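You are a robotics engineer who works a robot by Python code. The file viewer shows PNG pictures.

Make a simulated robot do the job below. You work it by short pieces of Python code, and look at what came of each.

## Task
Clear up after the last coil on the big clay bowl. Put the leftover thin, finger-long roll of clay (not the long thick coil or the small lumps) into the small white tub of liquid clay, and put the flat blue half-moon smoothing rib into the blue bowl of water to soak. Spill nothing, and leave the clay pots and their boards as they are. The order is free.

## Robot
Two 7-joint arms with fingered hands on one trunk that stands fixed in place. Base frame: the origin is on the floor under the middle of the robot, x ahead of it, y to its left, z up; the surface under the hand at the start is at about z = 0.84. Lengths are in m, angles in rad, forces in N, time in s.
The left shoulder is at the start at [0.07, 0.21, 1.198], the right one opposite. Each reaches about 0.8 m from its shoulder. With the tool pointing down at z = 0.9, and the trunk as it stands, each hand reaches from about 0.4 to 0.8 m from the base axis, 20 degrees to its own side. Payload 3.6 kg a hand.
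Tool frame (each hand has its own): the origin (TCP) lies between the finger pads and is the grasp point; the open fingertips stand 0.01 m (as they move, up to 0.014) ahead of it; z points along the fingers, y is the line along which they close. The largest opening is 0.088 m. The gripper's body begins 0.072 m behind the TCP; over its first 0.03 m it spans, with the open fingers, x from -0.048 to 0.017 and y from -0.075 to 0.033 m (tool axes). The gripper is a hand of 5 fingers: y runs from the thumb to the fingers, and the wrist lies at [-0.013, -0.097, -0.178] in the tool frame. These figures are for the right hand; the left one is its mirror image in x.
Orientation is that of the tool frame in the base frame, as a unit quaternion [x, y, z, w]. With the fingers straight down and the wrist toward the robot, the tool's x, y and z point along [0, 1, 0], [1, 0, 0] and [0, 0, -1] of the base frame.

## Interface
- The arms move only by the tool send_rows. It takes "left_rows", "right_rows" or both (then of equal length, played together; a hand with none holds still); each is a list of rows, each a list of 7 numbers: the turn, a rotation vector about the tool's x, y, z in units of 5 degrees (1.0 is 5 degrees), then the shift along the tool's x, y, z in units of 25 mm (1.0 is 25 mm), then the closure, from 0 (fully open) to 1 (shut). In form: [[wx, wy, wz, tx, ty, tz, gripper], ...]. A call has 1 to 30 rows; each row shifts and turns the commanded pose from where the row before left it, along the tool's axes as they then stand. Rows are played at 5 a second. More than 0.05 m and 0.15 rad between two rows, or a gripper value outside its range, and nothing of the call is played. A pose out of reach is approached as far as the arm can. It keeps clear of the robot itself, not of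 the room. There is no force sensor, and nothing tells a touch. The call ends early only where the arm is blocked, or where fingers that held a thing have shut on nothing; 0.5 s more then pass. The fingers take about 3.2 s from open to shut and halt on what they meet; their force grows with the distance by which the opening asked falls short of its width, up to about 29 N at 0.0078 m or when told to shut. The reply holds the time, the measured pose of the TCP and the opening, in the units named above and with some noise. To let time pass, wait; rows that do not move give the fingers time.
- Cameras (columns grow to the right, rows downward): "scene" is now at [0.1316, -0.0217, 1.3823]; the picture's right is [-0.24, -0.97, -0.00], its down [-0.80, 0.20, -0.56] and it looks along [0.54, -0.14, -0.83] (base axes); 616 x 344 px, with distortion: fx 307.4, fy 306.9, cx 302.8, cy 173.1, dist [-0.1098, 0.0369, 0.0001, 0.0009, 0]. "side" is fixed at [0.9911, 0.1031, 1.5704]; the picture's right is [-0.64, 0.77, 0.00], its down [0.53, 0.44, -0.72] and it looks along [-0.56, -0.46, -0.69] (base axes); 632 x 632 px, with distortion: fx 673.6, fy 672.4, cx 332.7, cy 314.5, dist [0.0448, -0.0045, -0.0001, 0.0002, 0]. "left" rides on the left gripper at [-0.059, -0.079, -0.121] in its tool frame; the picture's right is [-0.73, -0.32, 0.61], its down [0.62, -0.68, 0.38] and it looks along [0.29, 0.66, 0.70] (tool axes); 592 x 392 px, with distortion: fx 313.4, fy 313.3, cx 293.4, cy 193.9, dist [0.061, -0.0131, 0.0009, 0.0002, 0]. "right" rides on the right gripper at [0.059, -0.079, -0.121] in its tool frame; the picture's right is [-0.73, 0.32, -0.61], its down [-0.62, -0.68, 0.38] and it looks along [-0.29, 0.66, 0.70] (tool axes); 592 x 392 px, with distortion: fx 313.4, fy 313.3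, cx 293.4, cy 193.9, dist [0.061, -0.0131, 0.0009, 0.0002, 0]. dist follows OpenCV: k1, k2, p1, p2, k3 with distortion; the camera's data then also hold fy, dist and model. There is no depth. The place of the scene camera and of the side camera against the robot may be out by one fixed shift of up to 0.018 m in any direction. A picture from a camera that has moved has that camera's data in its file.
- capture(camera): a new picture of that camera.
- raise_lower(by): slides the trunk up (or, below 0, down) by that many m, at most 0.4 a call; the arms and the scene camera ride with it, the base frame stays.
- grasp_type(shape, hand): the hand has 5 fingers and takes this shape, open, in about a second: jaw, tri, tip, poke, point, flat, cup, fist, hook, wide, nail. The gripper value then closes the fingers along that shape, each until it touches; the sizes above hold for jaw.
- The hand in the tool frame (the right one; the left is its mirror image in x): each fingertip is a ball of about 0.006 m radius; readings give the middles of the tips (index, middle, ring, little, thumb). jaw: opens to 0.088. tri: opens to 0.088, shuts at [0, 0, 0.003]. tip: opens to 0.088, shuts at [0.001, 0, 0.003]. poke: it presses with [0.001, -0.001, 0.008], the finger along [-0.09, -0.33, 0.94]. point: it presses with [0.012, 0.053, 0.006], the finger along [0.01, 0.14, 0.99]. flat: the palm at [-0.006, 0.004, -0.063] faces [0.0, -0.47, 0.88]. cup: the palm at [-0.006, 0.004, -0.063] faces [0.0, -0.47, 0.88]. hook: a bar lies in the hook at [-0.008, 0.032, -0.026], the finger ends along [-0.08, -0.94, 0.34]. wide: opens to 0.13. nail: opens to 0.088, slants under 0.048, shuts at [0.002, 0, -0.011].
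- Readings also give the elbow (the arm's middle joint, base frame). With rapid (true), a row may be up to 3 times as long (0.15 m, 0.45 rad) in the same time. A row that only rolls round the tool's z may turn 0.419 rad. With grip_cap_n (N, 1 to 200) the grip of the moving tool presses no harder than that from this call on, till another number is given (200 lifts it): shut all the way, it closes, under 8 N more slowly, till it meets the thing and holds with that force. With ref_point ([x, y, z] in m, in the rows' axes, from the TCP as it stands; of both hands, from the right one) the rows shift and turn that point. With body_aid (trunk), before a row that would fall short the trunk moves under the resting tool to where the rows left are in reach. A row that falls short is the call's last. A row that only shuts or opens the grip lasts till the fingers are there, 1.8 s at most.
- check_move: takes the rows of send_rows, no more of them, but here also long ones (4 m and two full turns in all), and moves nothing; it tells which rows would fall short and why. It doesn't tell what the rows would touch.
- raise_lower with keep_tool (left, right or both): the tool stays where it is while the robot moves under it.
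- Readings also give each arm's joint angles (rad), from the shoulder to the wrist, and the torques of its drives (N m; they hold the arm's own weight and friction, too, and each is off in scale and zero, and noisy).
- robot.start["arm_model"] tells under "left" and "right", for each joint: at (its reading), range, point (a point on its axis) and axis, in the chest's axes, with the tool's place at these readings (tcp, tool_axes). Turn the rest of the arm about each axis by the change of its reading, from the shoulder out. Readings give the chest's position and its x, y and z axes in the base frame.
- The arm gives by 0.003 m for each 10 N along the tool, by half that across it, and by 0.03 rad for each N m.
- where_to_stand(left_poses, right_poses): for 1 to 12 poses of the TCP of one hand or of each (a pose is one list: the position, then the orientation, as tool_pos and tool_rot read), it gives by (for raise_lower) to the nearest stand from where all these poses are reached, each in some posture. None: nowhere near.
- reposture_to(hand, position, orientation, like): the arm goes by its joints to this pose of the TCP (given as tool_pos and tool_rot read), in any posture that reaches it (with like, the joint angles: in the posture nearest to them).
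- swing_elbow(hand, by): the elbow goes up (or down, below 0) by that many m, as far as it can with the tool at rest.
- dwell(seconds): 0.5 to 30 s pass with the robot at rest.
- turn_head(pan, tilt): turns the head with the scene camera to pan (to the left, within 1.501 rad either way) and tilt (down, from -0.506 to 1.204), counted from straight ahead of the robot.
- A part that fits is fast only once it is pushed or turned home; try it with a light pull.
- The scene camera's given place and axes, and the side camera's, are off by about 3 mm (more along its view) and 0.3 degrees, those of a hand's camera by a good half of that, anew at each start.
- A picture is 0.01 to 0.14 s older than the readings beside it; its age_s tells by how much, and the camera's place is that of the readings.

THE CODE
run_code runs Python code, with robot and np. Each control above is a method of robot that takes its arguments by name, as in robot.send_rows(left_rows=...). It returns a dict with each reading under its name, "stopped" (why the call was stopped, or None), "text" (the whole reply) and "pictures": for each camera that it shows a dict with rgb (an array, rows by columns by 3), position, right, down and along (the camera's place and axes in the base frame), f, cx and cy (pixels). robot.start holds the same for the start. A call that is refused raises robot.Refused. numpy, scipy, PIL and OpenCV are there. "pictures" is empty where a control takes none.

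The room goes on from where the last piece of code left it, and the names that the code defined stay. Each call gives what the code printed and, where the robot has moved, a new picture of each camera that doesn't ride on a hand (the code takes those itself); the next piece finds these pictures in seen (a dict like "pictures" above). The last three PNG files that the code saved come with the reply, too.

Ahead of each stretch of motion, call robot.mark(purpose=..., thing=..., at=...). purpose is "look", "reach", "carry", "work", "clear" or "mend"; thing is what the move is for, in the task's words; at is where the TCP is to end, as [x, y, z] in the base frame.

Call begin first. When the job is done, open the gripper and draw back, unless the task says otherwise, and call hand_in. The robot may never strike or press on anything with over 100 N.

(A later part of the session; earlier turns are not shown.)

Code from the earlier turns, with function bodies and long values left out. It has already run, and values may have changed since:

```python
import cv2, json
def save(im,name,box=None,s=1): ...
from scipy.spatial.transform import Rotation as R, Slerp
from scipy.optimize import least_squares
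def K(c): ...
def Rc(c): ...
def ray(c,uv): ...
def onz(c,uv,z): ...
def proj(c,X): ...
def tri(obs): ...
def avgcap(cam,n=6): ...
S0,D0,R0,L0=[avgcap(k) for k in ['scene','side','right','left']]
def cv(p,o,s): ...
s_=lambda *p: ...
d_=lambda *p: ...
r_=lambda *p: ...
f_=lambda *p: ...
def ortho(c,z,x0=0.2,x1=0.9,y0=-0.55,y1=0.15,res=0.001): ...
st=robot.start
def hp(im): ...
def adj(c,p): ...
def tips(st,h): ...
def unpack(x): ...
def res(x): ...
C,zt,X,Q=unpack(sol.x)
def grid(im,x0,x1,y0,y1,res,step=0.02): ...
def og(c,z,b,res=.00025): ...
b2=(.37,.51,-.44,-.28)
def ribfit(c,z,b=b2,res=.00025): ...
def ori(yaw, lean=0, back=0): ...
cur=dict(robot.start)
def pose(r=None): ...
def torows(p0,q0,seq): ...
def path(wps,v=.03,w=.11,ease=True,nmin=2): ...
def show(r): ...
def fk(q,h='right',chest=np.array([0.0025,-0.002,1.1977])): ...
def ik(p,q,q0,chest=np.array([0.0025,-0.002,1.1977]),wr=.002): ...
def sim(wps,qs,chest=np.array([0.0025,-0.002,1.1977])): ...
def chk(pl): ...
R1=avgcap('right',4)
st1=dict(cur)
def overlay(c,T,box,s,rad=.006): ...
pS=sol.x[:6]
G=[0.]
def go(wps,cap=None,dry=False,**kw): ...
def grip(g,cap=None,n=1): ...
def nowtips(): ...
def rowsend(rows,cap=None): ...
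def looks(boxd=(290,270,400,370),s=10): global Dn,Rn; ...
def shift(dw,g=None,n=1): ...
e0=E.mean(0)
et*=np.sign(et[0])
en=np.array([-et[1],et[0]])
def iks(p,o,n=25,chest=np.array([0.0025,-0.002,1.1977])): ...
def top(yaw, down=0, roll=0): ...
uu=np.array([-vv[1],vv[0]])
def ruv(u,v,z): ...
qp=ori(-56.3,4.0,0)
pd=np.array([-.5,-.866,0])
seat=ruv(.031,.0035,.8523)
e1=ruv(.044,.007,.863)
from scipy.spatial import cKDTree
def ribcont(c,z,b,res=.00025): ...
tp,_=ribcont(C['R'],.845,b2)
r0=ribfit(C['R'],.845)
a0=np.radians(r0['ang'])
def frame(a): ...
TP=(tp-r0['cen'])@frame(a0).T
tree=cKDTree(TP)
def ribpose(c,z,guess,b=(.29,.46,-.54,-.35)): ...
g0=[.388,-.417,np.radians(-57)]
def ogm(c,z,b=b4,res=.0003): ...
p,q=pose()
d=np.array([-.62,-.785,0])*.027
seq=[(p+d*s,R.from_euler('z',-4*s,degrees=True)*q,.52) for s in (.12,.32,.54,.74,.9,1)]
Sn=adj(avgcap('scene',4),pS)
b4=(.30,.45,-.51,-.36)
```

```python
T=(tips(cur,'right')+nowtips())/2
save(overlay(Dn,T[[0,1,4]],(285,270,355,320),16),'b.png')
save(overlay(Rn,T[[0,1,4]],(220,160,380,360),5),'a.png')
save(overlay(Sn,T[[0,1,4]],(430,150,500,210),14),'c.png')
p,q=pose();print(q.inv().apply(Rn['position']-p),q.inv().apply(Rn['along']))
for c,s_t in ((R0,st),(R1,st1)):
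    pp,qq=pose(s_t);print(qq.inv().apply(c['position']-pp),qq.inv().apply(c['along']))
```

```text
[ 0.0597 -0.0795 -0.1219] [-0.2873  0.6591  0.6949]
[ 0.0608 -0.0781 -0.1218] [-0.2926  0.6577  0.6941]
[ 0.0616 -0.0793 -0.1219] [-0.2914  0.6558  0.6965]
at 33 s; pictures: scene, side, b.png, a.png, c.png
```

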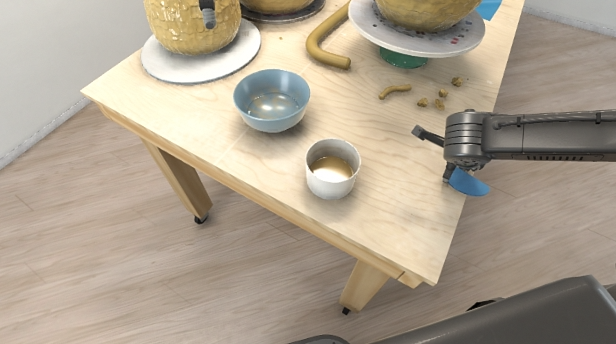

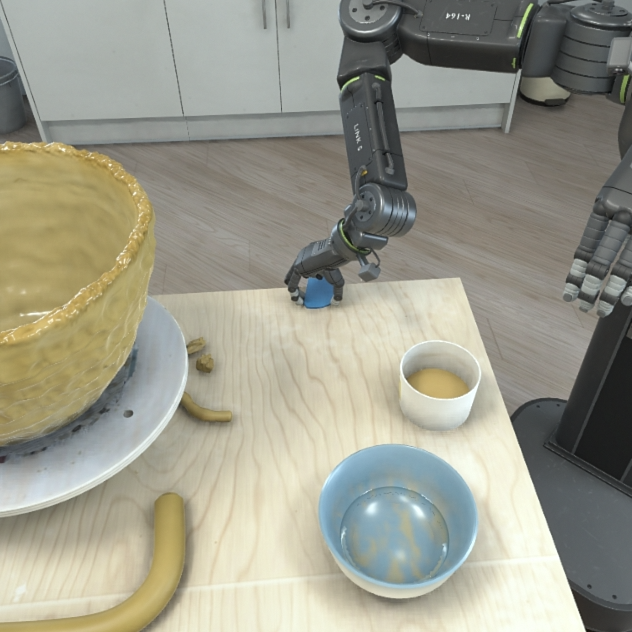

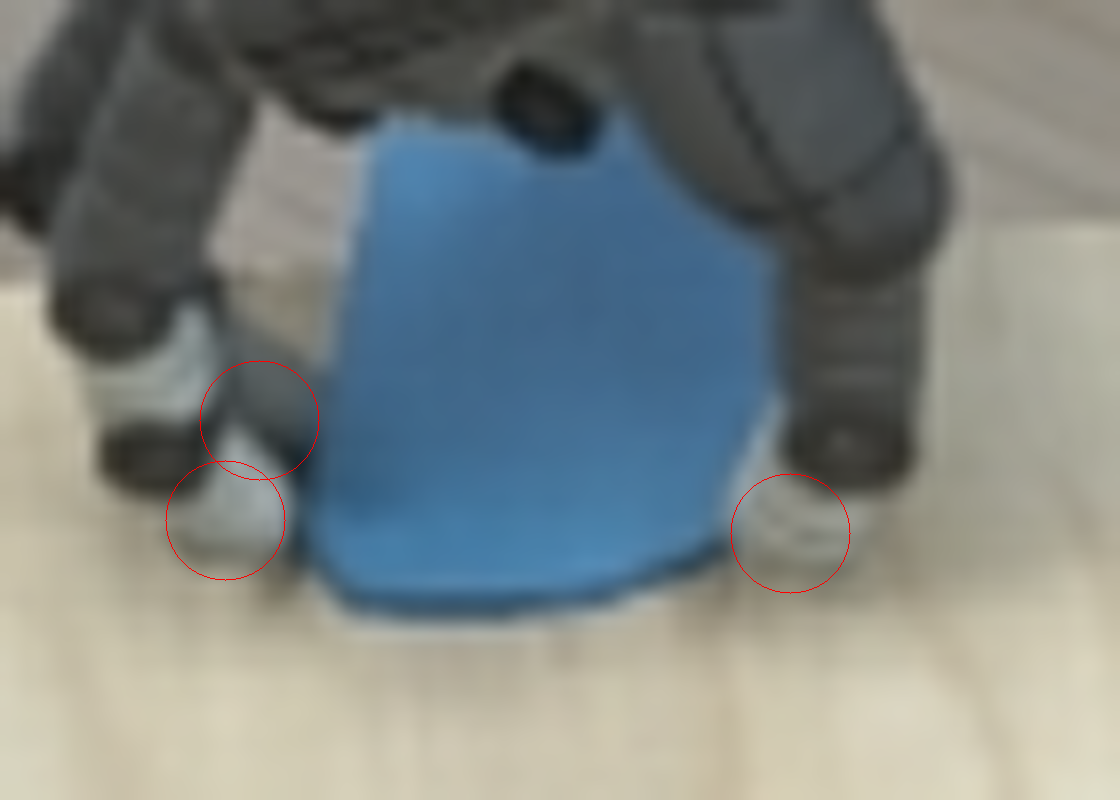

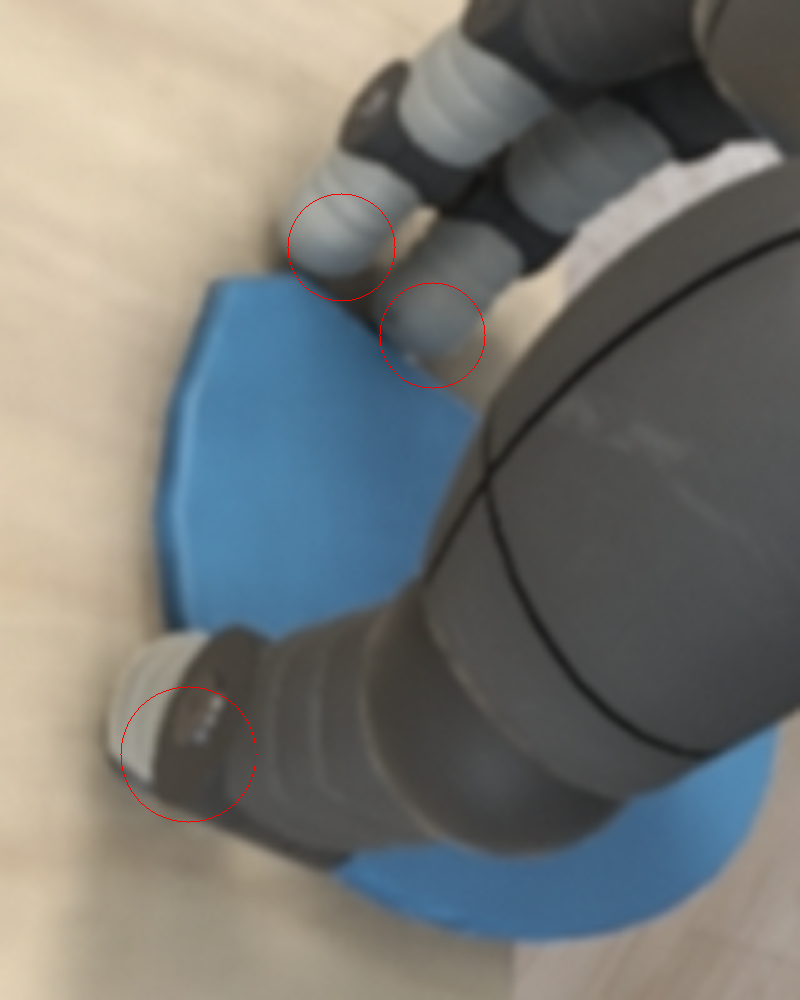

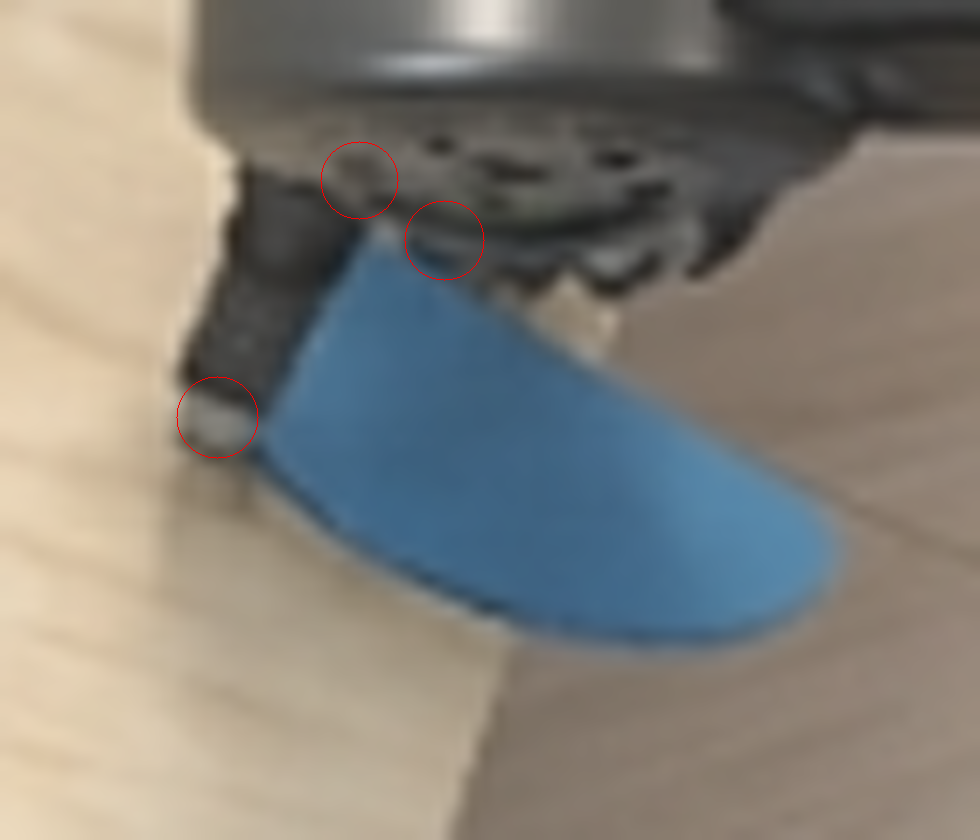

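```python
x,e=ribpose(Rn,.845,[.373,-.44,np.radians(-57)]);print(x[:2],np.degrees(x[2]),e,(x[:2]-e0)@en,(x[:2]-e0)@et)
com=e0+en*.0135+et*((x[:2]-e0)@et-.001);ang=np.radians(-56.7)
OL=com+TP@frame(ang);sel=np.abs((OL-e0)@en+.004)<.0006;tt=(OL[sel]-e0)@et;print('chord',tt.min(),tt.max(),np.ptp(tt))
pc=e0-en*.004+et*(tt.min()+tt.max())/2;print(pc)
qg=ori(-45)
robot.mark(purpose='reach',thing='flat blue half-moon smoothing rib',at=[float(pc[0]),float(pc[1]),.846])
p,q=pose()
sl=Slerp([0,1],R.concatenate([q,qg]));p1=p+np.r_[uu*.003,.004];p2=p+np.r_[uu*.002,.013];p3=np.r_[pc,.868]
seq=[(p1,q,.5),(p2,q,.45)]+[(p2+(p3-p2)*s+[0,0,.003*np.sin(np.pi*s)],sl(s),.3) for s in (.15,.4,.65,.87,1)]
rowsend(torows(p,q,seq),cap=10)
r=robot.grasp_type(shape='tip',hand='right');cur.update(r);G[0]=0;show(r)
p,q=pose();tg=np.r_[pc,.857]
rowsend(torows(p,q,[(p+(tg-p)*s,qg,.33) for s in (.15,.35,.55,.75,.9,1)]))
looks((280,250,360,320),14)
Sn=adj(avgcap('scene',4),pS);save(Sn['rgb'],'c.png',(430,150,510,215),12)
```

```text
[ 0.3743 -0.4392] -56.86891784577078 0.0004639330058222648 0.016549199537650112 0.014523426565398422
chord -0.012802811175721223 0.03322239377235931 0.04602520494808053
[ 0.3567 -0.4507]
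stopped None
time_s 35.2
right_tool_pos [0.3545, -0.45, 0.8679]
right_tool_rot [0.923, 0.384, -0.001, 0.004]
right_width 0.0625
right_fingertips [[0.0074, 0.0371, 0.0044], [-0.0074, 0.036, 0.0039], [-0.0214, -0.0056, -0.0465], [-0.0314, -0.0073, -0.0525], [-0.0003, -0.0367, 0.0037]]
right_joint angles [1.559, 1.714, -2.143, 2.248, 0.45, -1.127, 1.73]
right_joint torques [1.52, 0.8, 5.37, 1.5, -0.44, -0.1, 0.16]
right_elbow [0.0507, -0.5152, 1.1828]
chest position [0.0024, -0.0012, 1.1977]
left_tool_pos [0.5006, -0.0092, 1.2017]
tips [[ 0.386  -0.4709  0.8637]
 [ 0.3283 -0.4244  0.864 ]]
stopped None
time_s 36.1
right_tool_pos [0.3541, -0.45, 0.8679]
right_tool_rot [0.923, 0.384, -0.001, 0.005]
right_width 0.0817
right_fingertips [[0.0013, 0.0489, 0.0017], [-0.0069, -0.0034, -0.0357], [-0.0214, -0.0056, -0.0465], [-0.0314, -0.0073, -0.0525], [-0.0004, -0.0504, 0.0005]]
right_joint angles [1.559, 1.714, -2.143, 2.248, 0.45, -1.127, 1.728]
right_joint torques [2.26, 0.22, 5.17, 1.13, -0.42, -0.15, 0.15]
right_elbow [0.0507, -0.5152, 1.1828]
chest position [0.0021, -0.0012, 1.1977]
left_tool_pos [0.5003, -0.0092, 1.2018]
stopped None
time_s 37.8
right_tool_pos [0.3589, -0.4512, 0.8579]
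right_tool_rot [0.924, 0.381, 0.002, 0.0]
right_width 0.0601
right_fingertips [[0.0003, 0.0356, 0.0036], [-0.0069, -0.0029, -0.0395], [-0.0214, -0.0056, -0.0465], [-0.0299, -0.0064, -0.0509], [-0.0002, -0.0345, 0.0031]]
right_joint angles [1.545, 1.682, -2.161, 2.213, 0.436, -1.1, 1.77]
right_joint torques [1.96, 0.02, 5.02, 0.88, -0.43, -0.11, 0.17]
right_elbow [0.0613, -0.5181, 1.1806]
chest position [0.0023, -0.0012, 1.1977]
left_tool_pos [0.5005, -0.0092, 1.2017]
tips [[ 0.3842 -0.4762  0.8544]
 [ 0.3345 -0.4269  0.8547]]
settled tips [[ 0.384 -0.476  0.853]
 [ 0.334 -0.427  0.854]] 0.07001428425685717
at 38 s; pictures: scene, side, b.png, a.png, c.png
```

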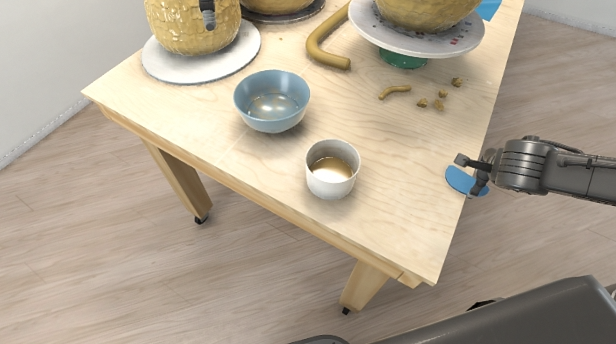

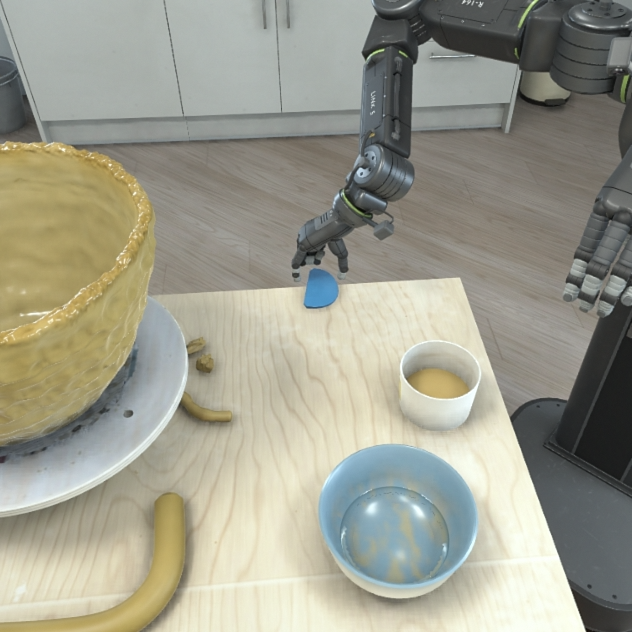

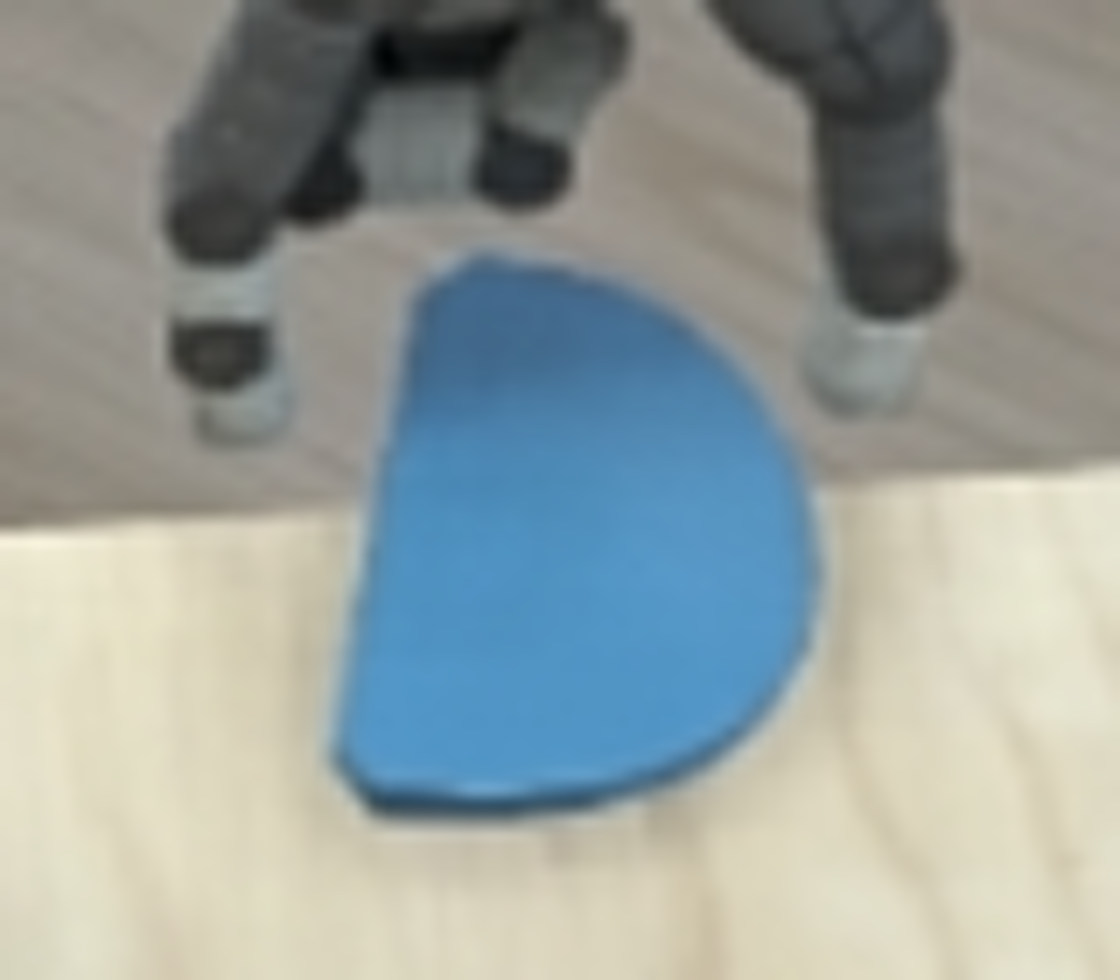

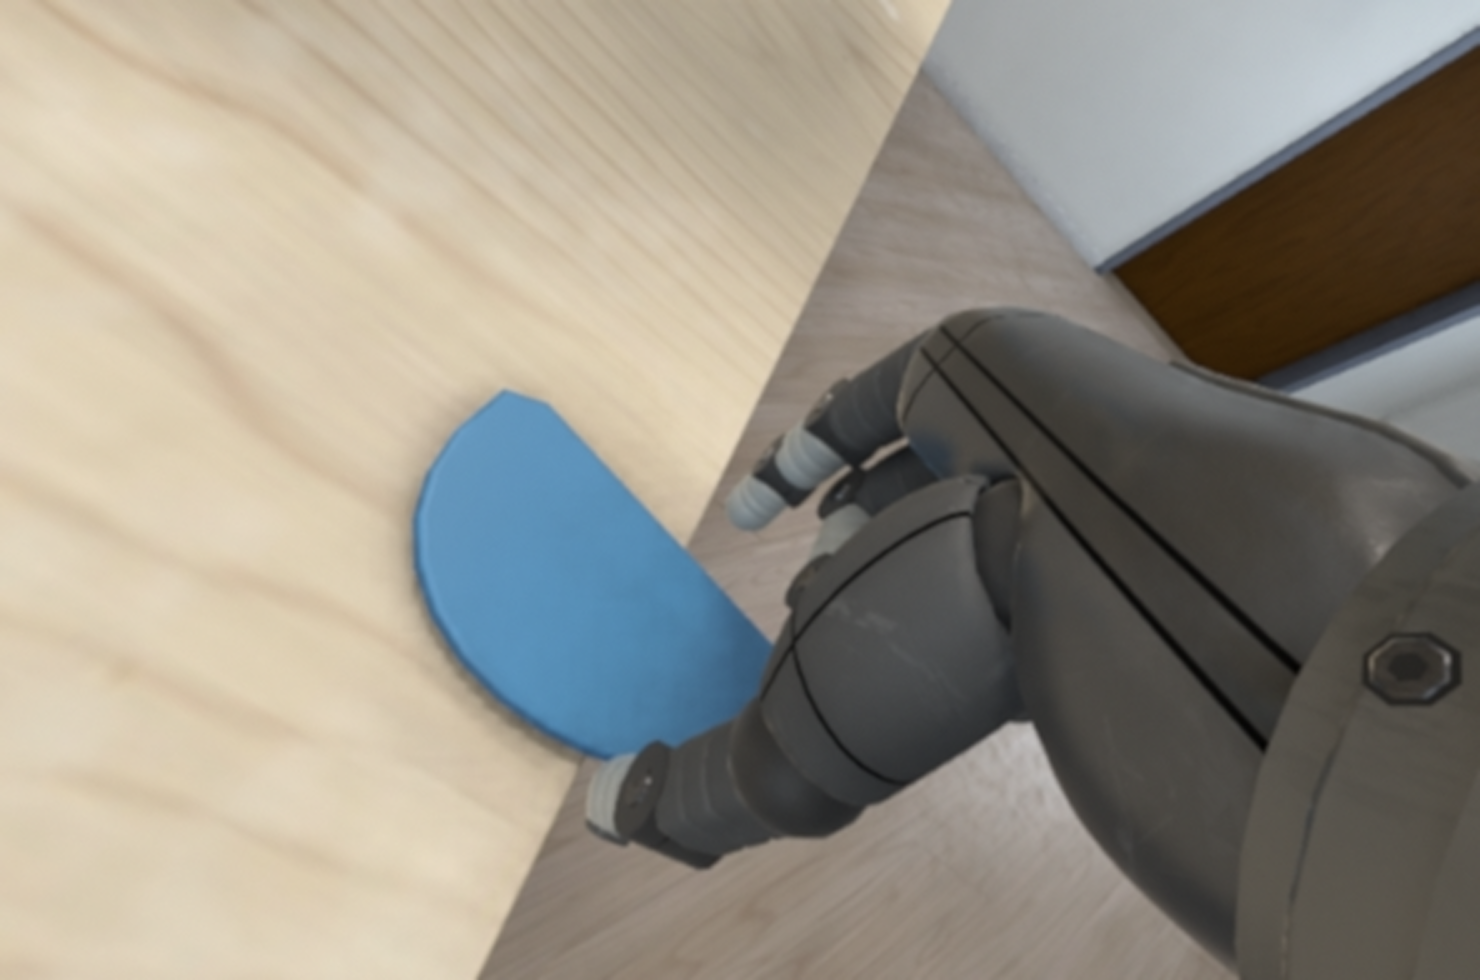

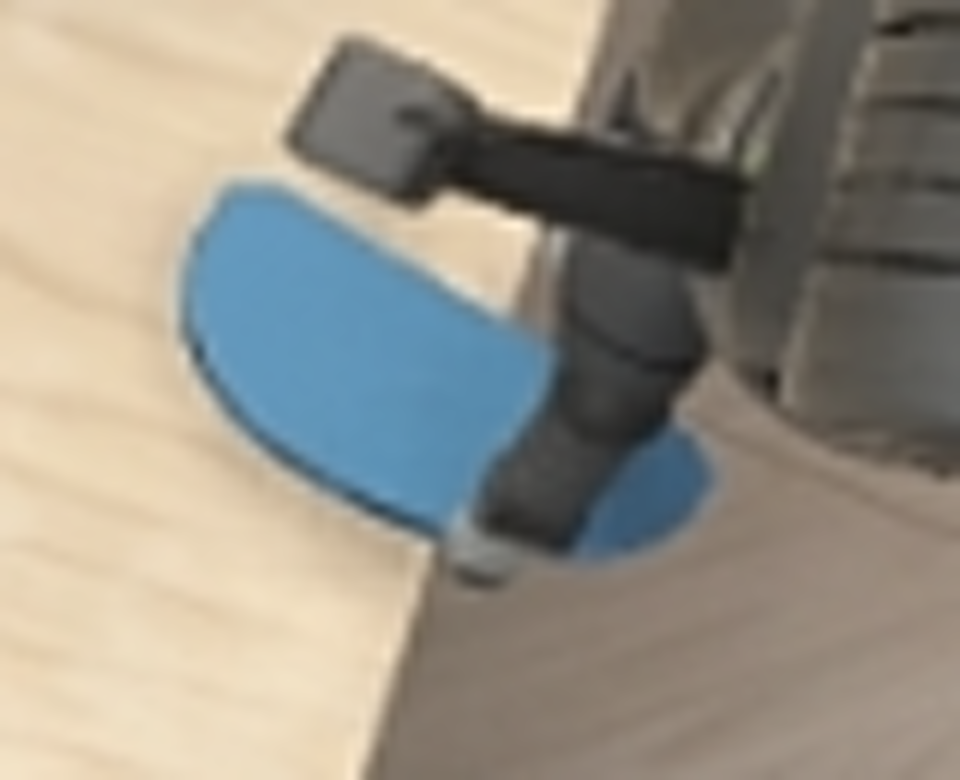

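```python
d2=lambda *p:cv(p,(280,250),14);s2=lambda *p:cv(p,(430,150),12)
zt_=.845
refR=onz(Rn,[f_(548,404),f_(506,390)],zt_);refD=onz(Dn,[d2(333,753),d2(372,795)],zt_)
print(refR,refD)
Dl=dict(Dn);Dl['position']=Dn['position']+(refR-refD).mean(0)
for z in (.839,.840,.841,.842):
    print(z,(onz(Rn,[f_(760,402),f_(690,542),f_(575,778),f_(510,910)],z)[:,:2]-e0)@en,(onz(Dl,[d2(200,519),d2(900,481)],z)[:,:2]-e0)@en,(onz(Sn,[s2(420,570),s2(370,760)],z)[:,:2]-e0)@en)
for nm,a_,b_ in (('index',(746,510),(250,405)),('thumb',(617,800),(857,368))):
    Xx,e=tri([(Rn,f_(*a_)),(Dl,d2(*b_))]);print(nm,Xx,e,(Xx[:2]-e0)@en,(Xx[:2]-e0)@et)
for z in (.853,.855,.857):
    print(z,'S thumb',(onz(Sn,s2(484,548),z)[:,:2]-e0)@en,'D',(onz(Dl,[d2(250,405),d2(857,368)],z)[:,:2]-e0)@en,'R',(onz(Rn,[f_(746,510),f_(617,800)],z)[:,:2]-e0)@en,(onz(Dl,[d2(250,405),d2(857,368)],z)[:,:2]-e0)@et)
print('chord D',(onz(Dl,[d2(386,430),d2(778,410)],zt_)[:,:2]-e0)@np.c_[en,et])
print((tips(cur,'right')[[0,4],:2]-e0)@np.c_[en,et])
```

```text
[[ 0.4166 -0.4384  0.845 ]
 [ 0.4196 -0.4295  0.845 ]] [[ 0.4136 -0.437   0.845 ]
 [ 0.416  -0.429   0.845 ]]
0.839 [0.0011 0.0016 0.0015 0.0016] [-0.0007 -0.0002] [0.0023 0.0003]
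0.84 [0.0015 0.002  0.0019 0.002 ] [0.0004 0.0009] [0.0025 0.0005]
0.841 [0.0019 0.0023 0.0023 0.0024] [0.0015 0.0021] [0.0027 0.0008]
0.842 [0.0023 0.0027 0.0027 0.0028] [0.0027 0.0032] [0.003 0.001]
index [ 0.386  -0.4774  0.854 ] [0.0007, 0.0007] -0.0021988590292952594 0.04980772946141866
thumb [ 0.337  -0.4264  0.8558] [0.0006, 0.0006] -0.0008209897530672628 -0.020872852444227666
0.853 S thumb [-0.003] D [-0.0043 -0.0047] R [-0.002  -0.0017] [ 0.0501 -0.0208]
0.855 S thumb [-0.0024] D [-0.002  -0.0023] R [-0.0011 -0.0008] [ 0.0501 -0.0206]
0.857 S thumb [-0.0019] D [0.0004 0.    ] R [-0.0002  0.0001] [ 0.0502 -0.0203]
chord D [[-0.0078  0.0342]
 [-0.0073 -0.0119]]
[[-0.0026  0.0477]
 [-0.0029 -0.0224]]
at 38 s; pictures: none, as the robot has not moved
```

```python
lat=np.r_[-en*.003-et*.0043,0]
rows=shift(lat*.6+[0,0,-.002])+shift(lat*.4+[0,0,-.003])+shift([0,0,-.004])+shift([0,0,-.003])
rowsend(rows)
looks((280,250,360,320),14)
Sn=adj(avgcap('scene',4),pS);save(Sn['rgb'],'c.png',(430,150,510,215),12)
```

```text
stopped None
time_s 39.0
right_tool_pos [0.354, -0.4492, 0.8445]
right_tool_rot [0.925, 0.38, 0.001, 0.0]
right_width 0.0606
right_fingertips [[0.0003, 0.0356, 0.0036], [-0.0069, -0.0029, -0.0395], [-0.0214, -0.0056, -0.0465], [-0.0314, -0.0073, -0.0526], [-0.0004, -0.0362, 0.003]]
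right_joint angles [1.518, 1.667, -2.187, 2.204, 0.393, -1.084, 1.822]
right_joint torques [1.96, 0.48, 4.76, 0.94, -0.48, -0.1, 0.17]
right_elbow [0.0658, -0.516, 1.1839]
chest position [0.0024, -0.0012, 1.1977]
left_tool_pos [0.5005, -0.0092, 1.2017]
tips [[ 0.3792 -0.4743  0.8409]
 [ 0.3283 -0.4237  0.8415]]
settled tips [[ 0.379 -0.475  0.841]
 [ 0.328 -0.425  0.842]] 0.07142828571371428
at 39 s; pictures: scene, side, b.png, a.png, c.png
```

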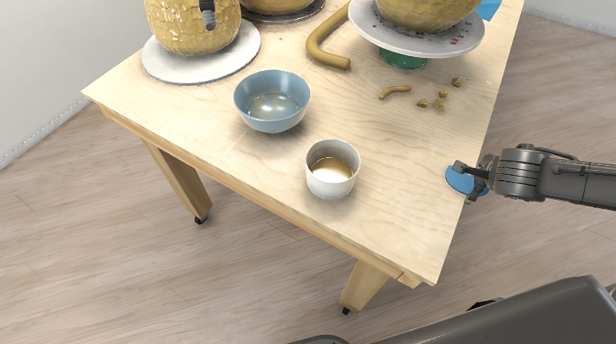

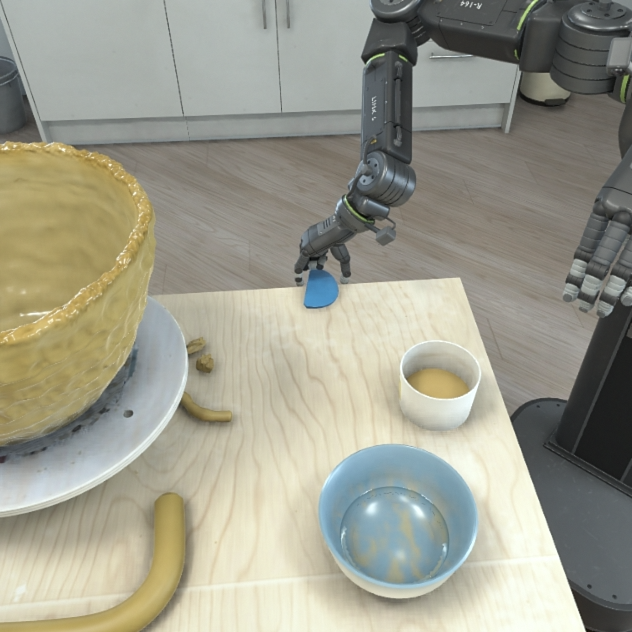

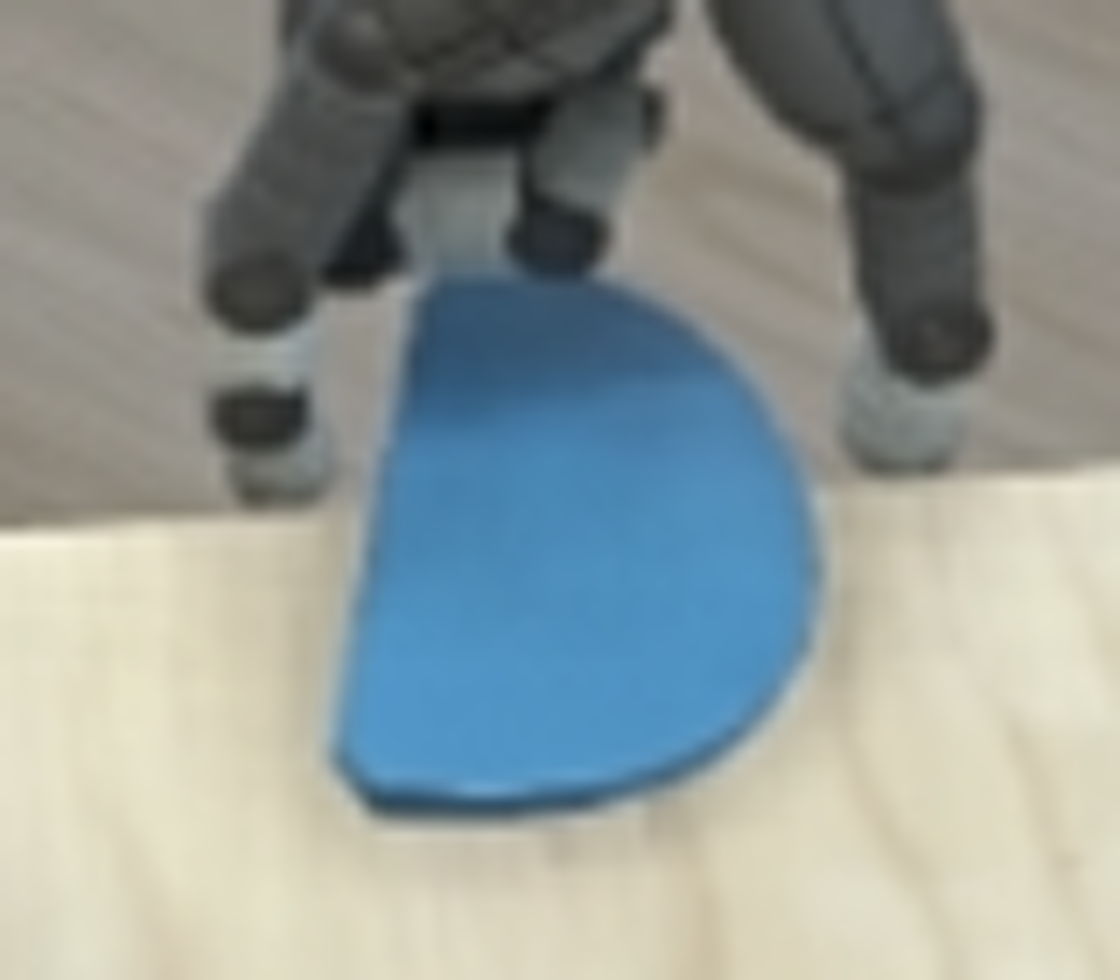

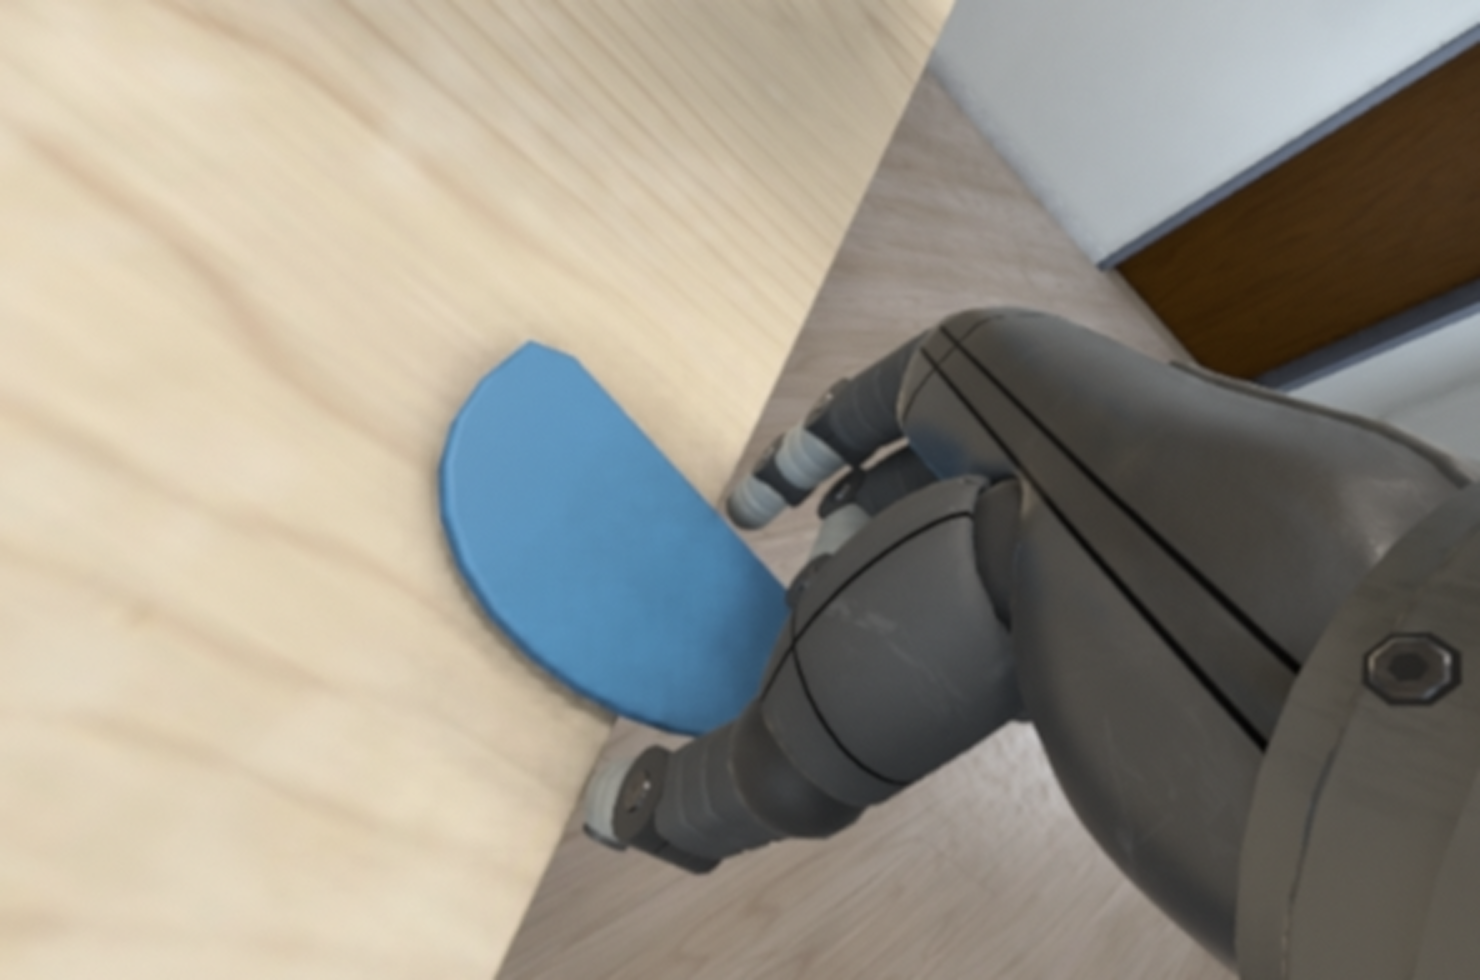

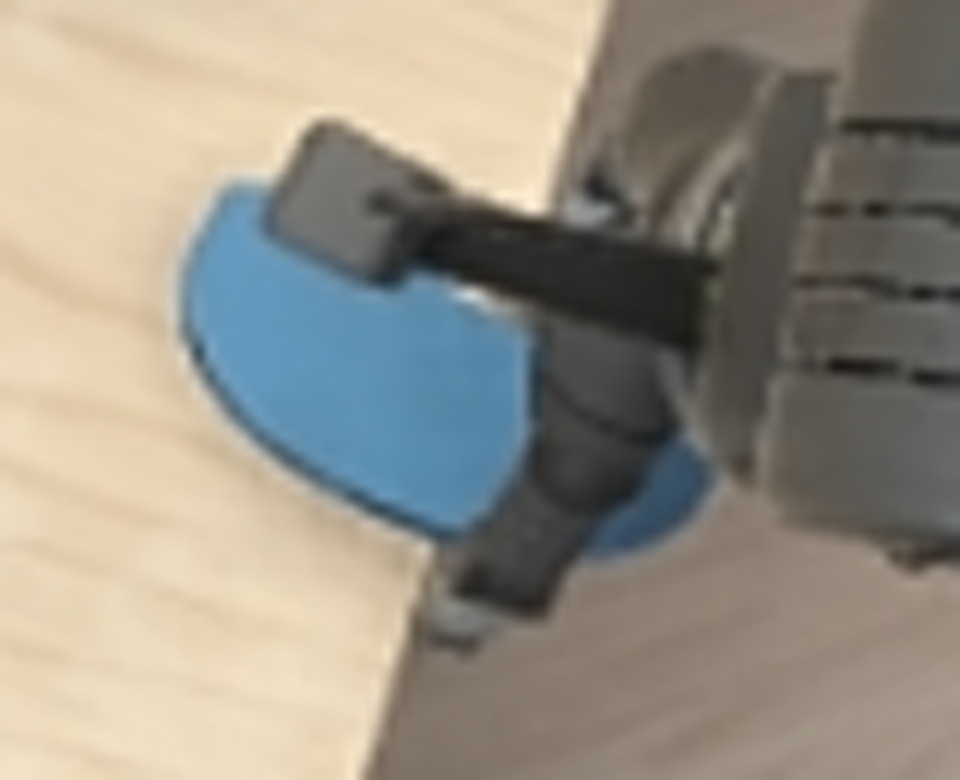

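```python
rowsend(shift(np.r_[et*.0004,.0006],g=.38)+[[0,0,0,0,0,0,1.]]*2,cap=5)
looks((280,250,360,320),14)
Sn=adj(avgcap('scene',4),pS);save(Sn['rgb'],'c.png',(430,150,510,215),12)
```

```text
stopped None
time_s 40.9
right_tool_pos [0.354, -0.4517, 0.8467]
right_tool_rot [0.925, 0.38, 0.002, 0.0]
right_width 0.0405
right_fingertips [[-0.0008, 0.0266, 0.0034], [-0.0069, -0.0035, -0.0449], [-0.0211, -0.0058, -0.0513], [-0.0311, -0.0057, -0.0565], [0.0002, -0.0288, 0.003]]
right_joint angles [1.518, 1.67, -2.183, 2.204, 0.394, -1.082, 1.815]
right_joint torques [2.24, 0.66, 4.95, 1.35, -0.44, -0.18, 0.16]
right_elbow [0.0617, -0.5155, 1.1801]
chest position [0.0022, -0.0013, 1.1977]
left_tool_pos [0.5004, -0.0092, 1.2018]
tips [[ 0.3721 -0.4712  0.8433]
 [ 0.3339 -0.4311  0.8437]]
settled tips [[ 0.373 -0.469  0.843]
 [ 0.334 -0.431  0.844]] 0.05446099521676038
at 41 s; pictures: scene, side, b.png, a.png, c.png
```

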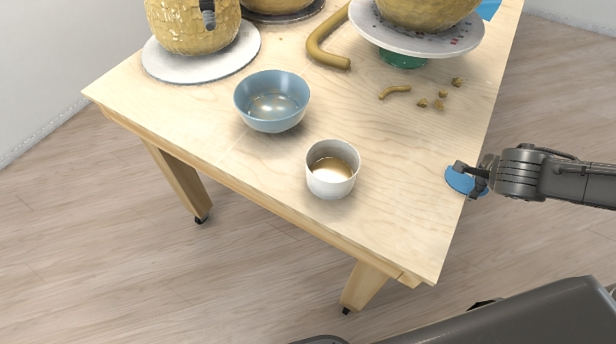

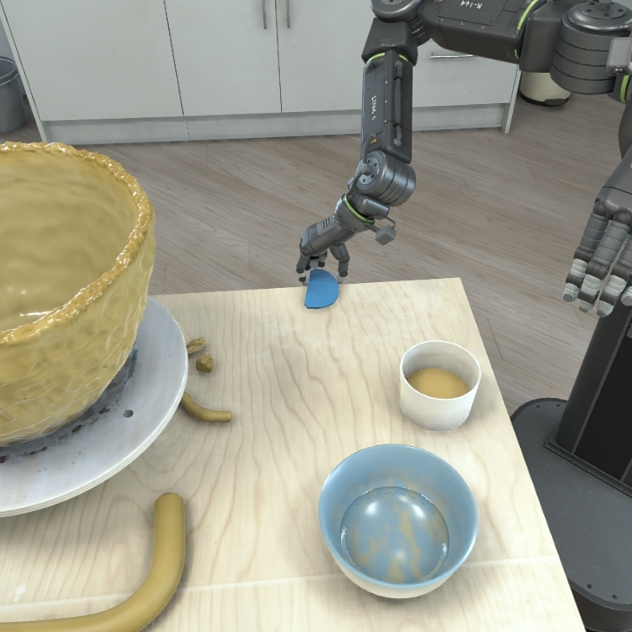

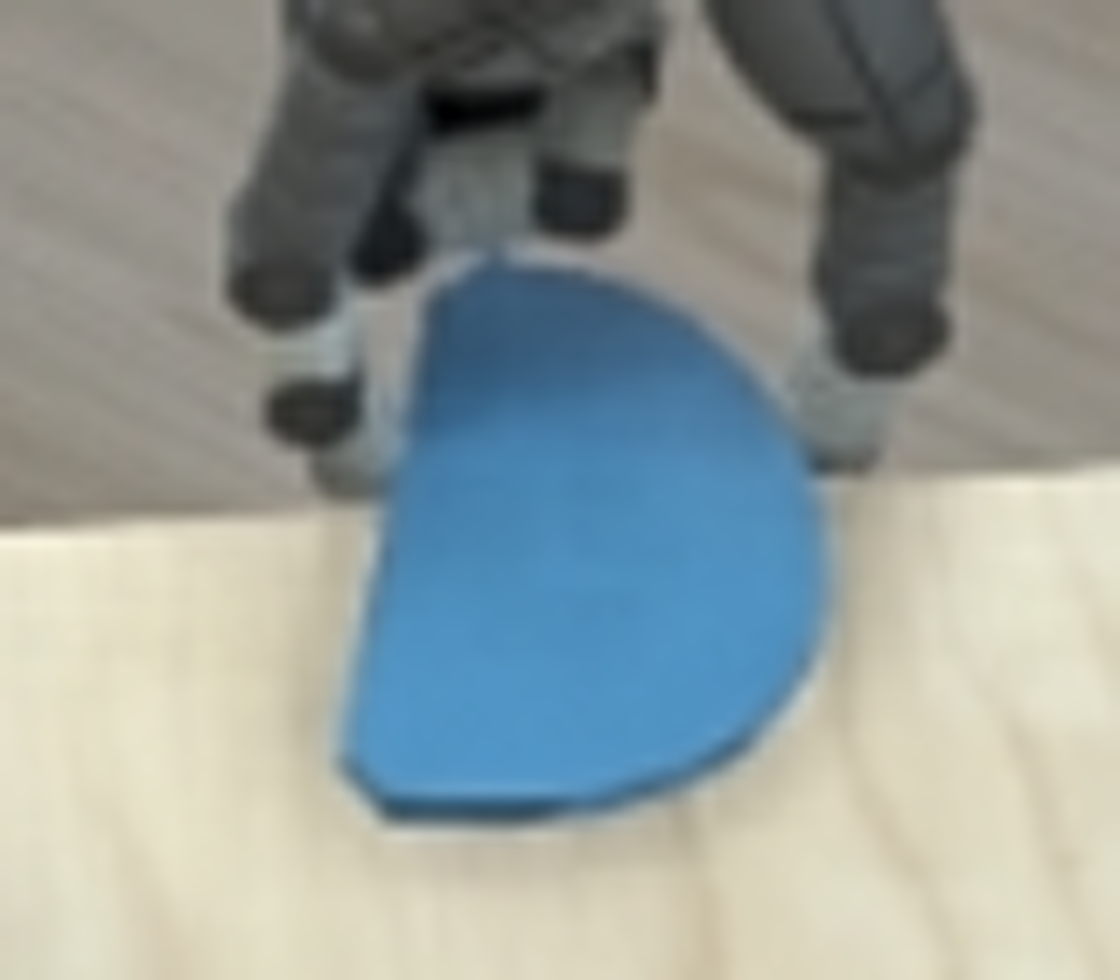

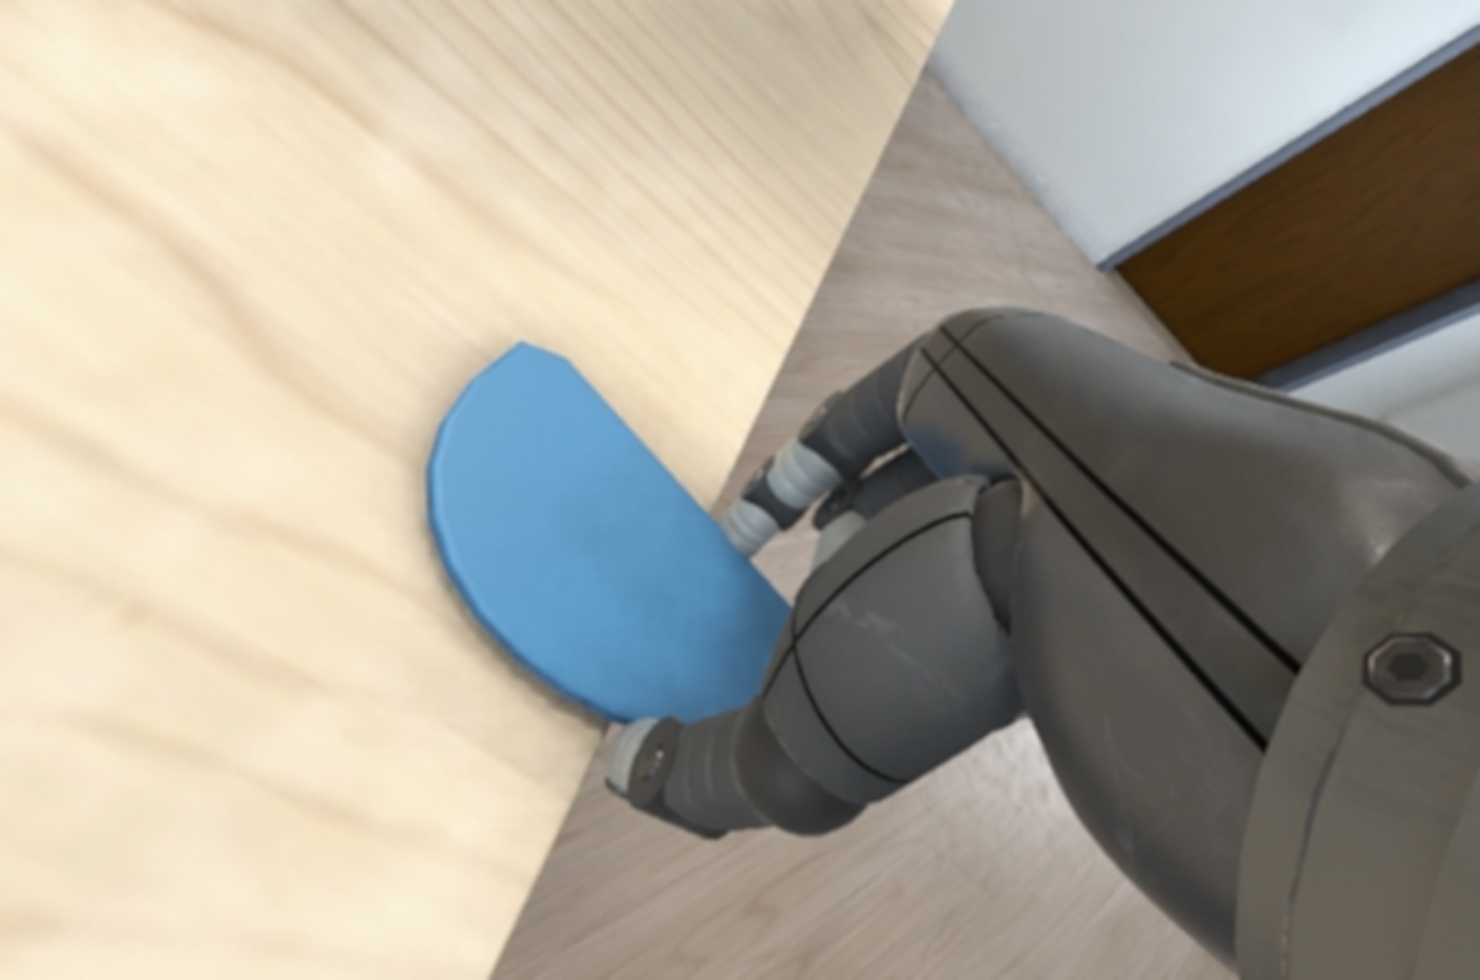

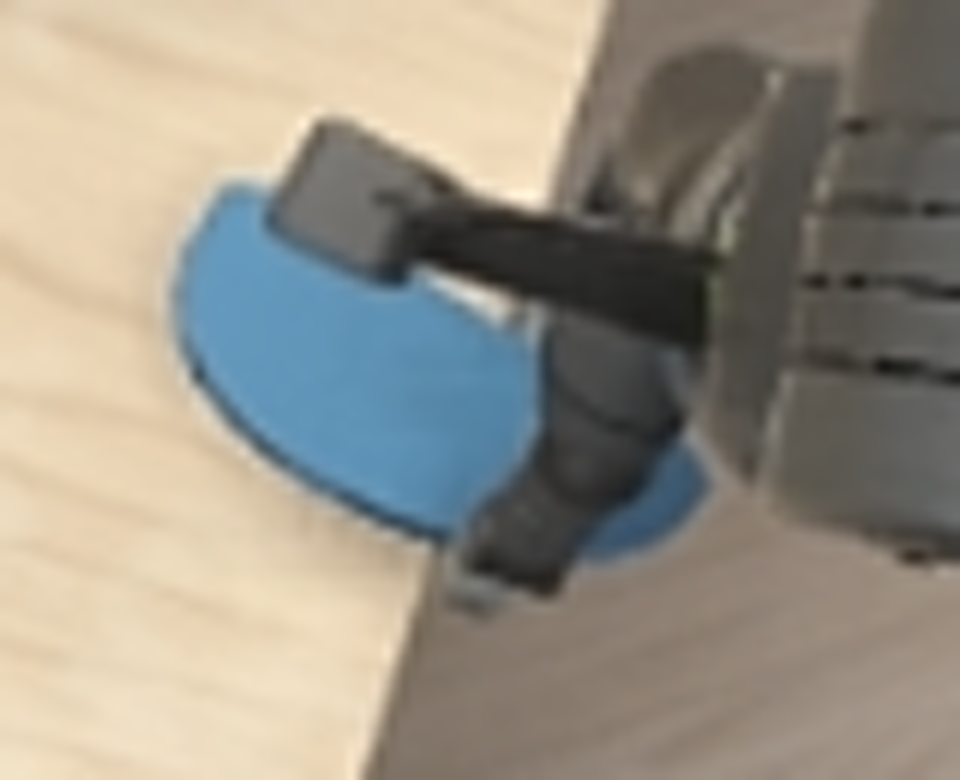

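```python
robot.mark(purpose='carry',thing='flat blue half-moon smoothing rib',at=[.652,-.105,.865])
Rg=Rn
dirn=np.array([.66,.75,0])
rows=shift([0,0,.004])+shift([0,0,.006])+shift(dirn*.003+[0,0,.006])+shift(dirn*.01+[0,0,.005])+shift(dirn*.016+[0,0,.004])+shift(dirn*.018+[0,0,.003])+shift(dirn*.014+[0,0,.002])+shift(dirn*.007+[0,0,.001])
rowsend(rows)
looks((280,240,380,330),11)
```

```text
stopped stopped in row 5 (right hand): the held thing left the tool; the commanded pose is now the measured one
time_s 42.3
right_tool_pos [0.3666, -0.4372, 0.8684]
right_tool_rot [0.925, 0.38, 0.001, 0.001]
right_width 0.017
right_fingertips [[0.0, 0.0151, 0.0038], [-0.0071, -0.0037, -0.0399], [-0.0208, -0.0055, -0.0467], [-0.0299, -0.007, -0.0524], [-0.0001, -0.0172, 0.0026]]
right_joint angles [1.543, 1.646, -2.126, 2.248, 0.468, -1.166, 1.787]
right_joint torques [2.97, 0.19, 5.42, 1.44, -0.4, -0.24, 0.18]
right_elbow [0.0728, -0.5177, 1.1866]
chest position [0.0026, -0.0011, 1.1977]
left_tool_pos [0.5006, -0.0091, 1.2016]
tips [[ 0.3772 -0.4479  0.8646]
 [ 0.3544 -0.425   0.8658]]
settled tips [[ 0.374 -0.441  0.864]
 [ 0.36  -0.428  0.865]] 0.01913112646970901
at 43 s; pictures: scene, side, b.png, a.png
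```

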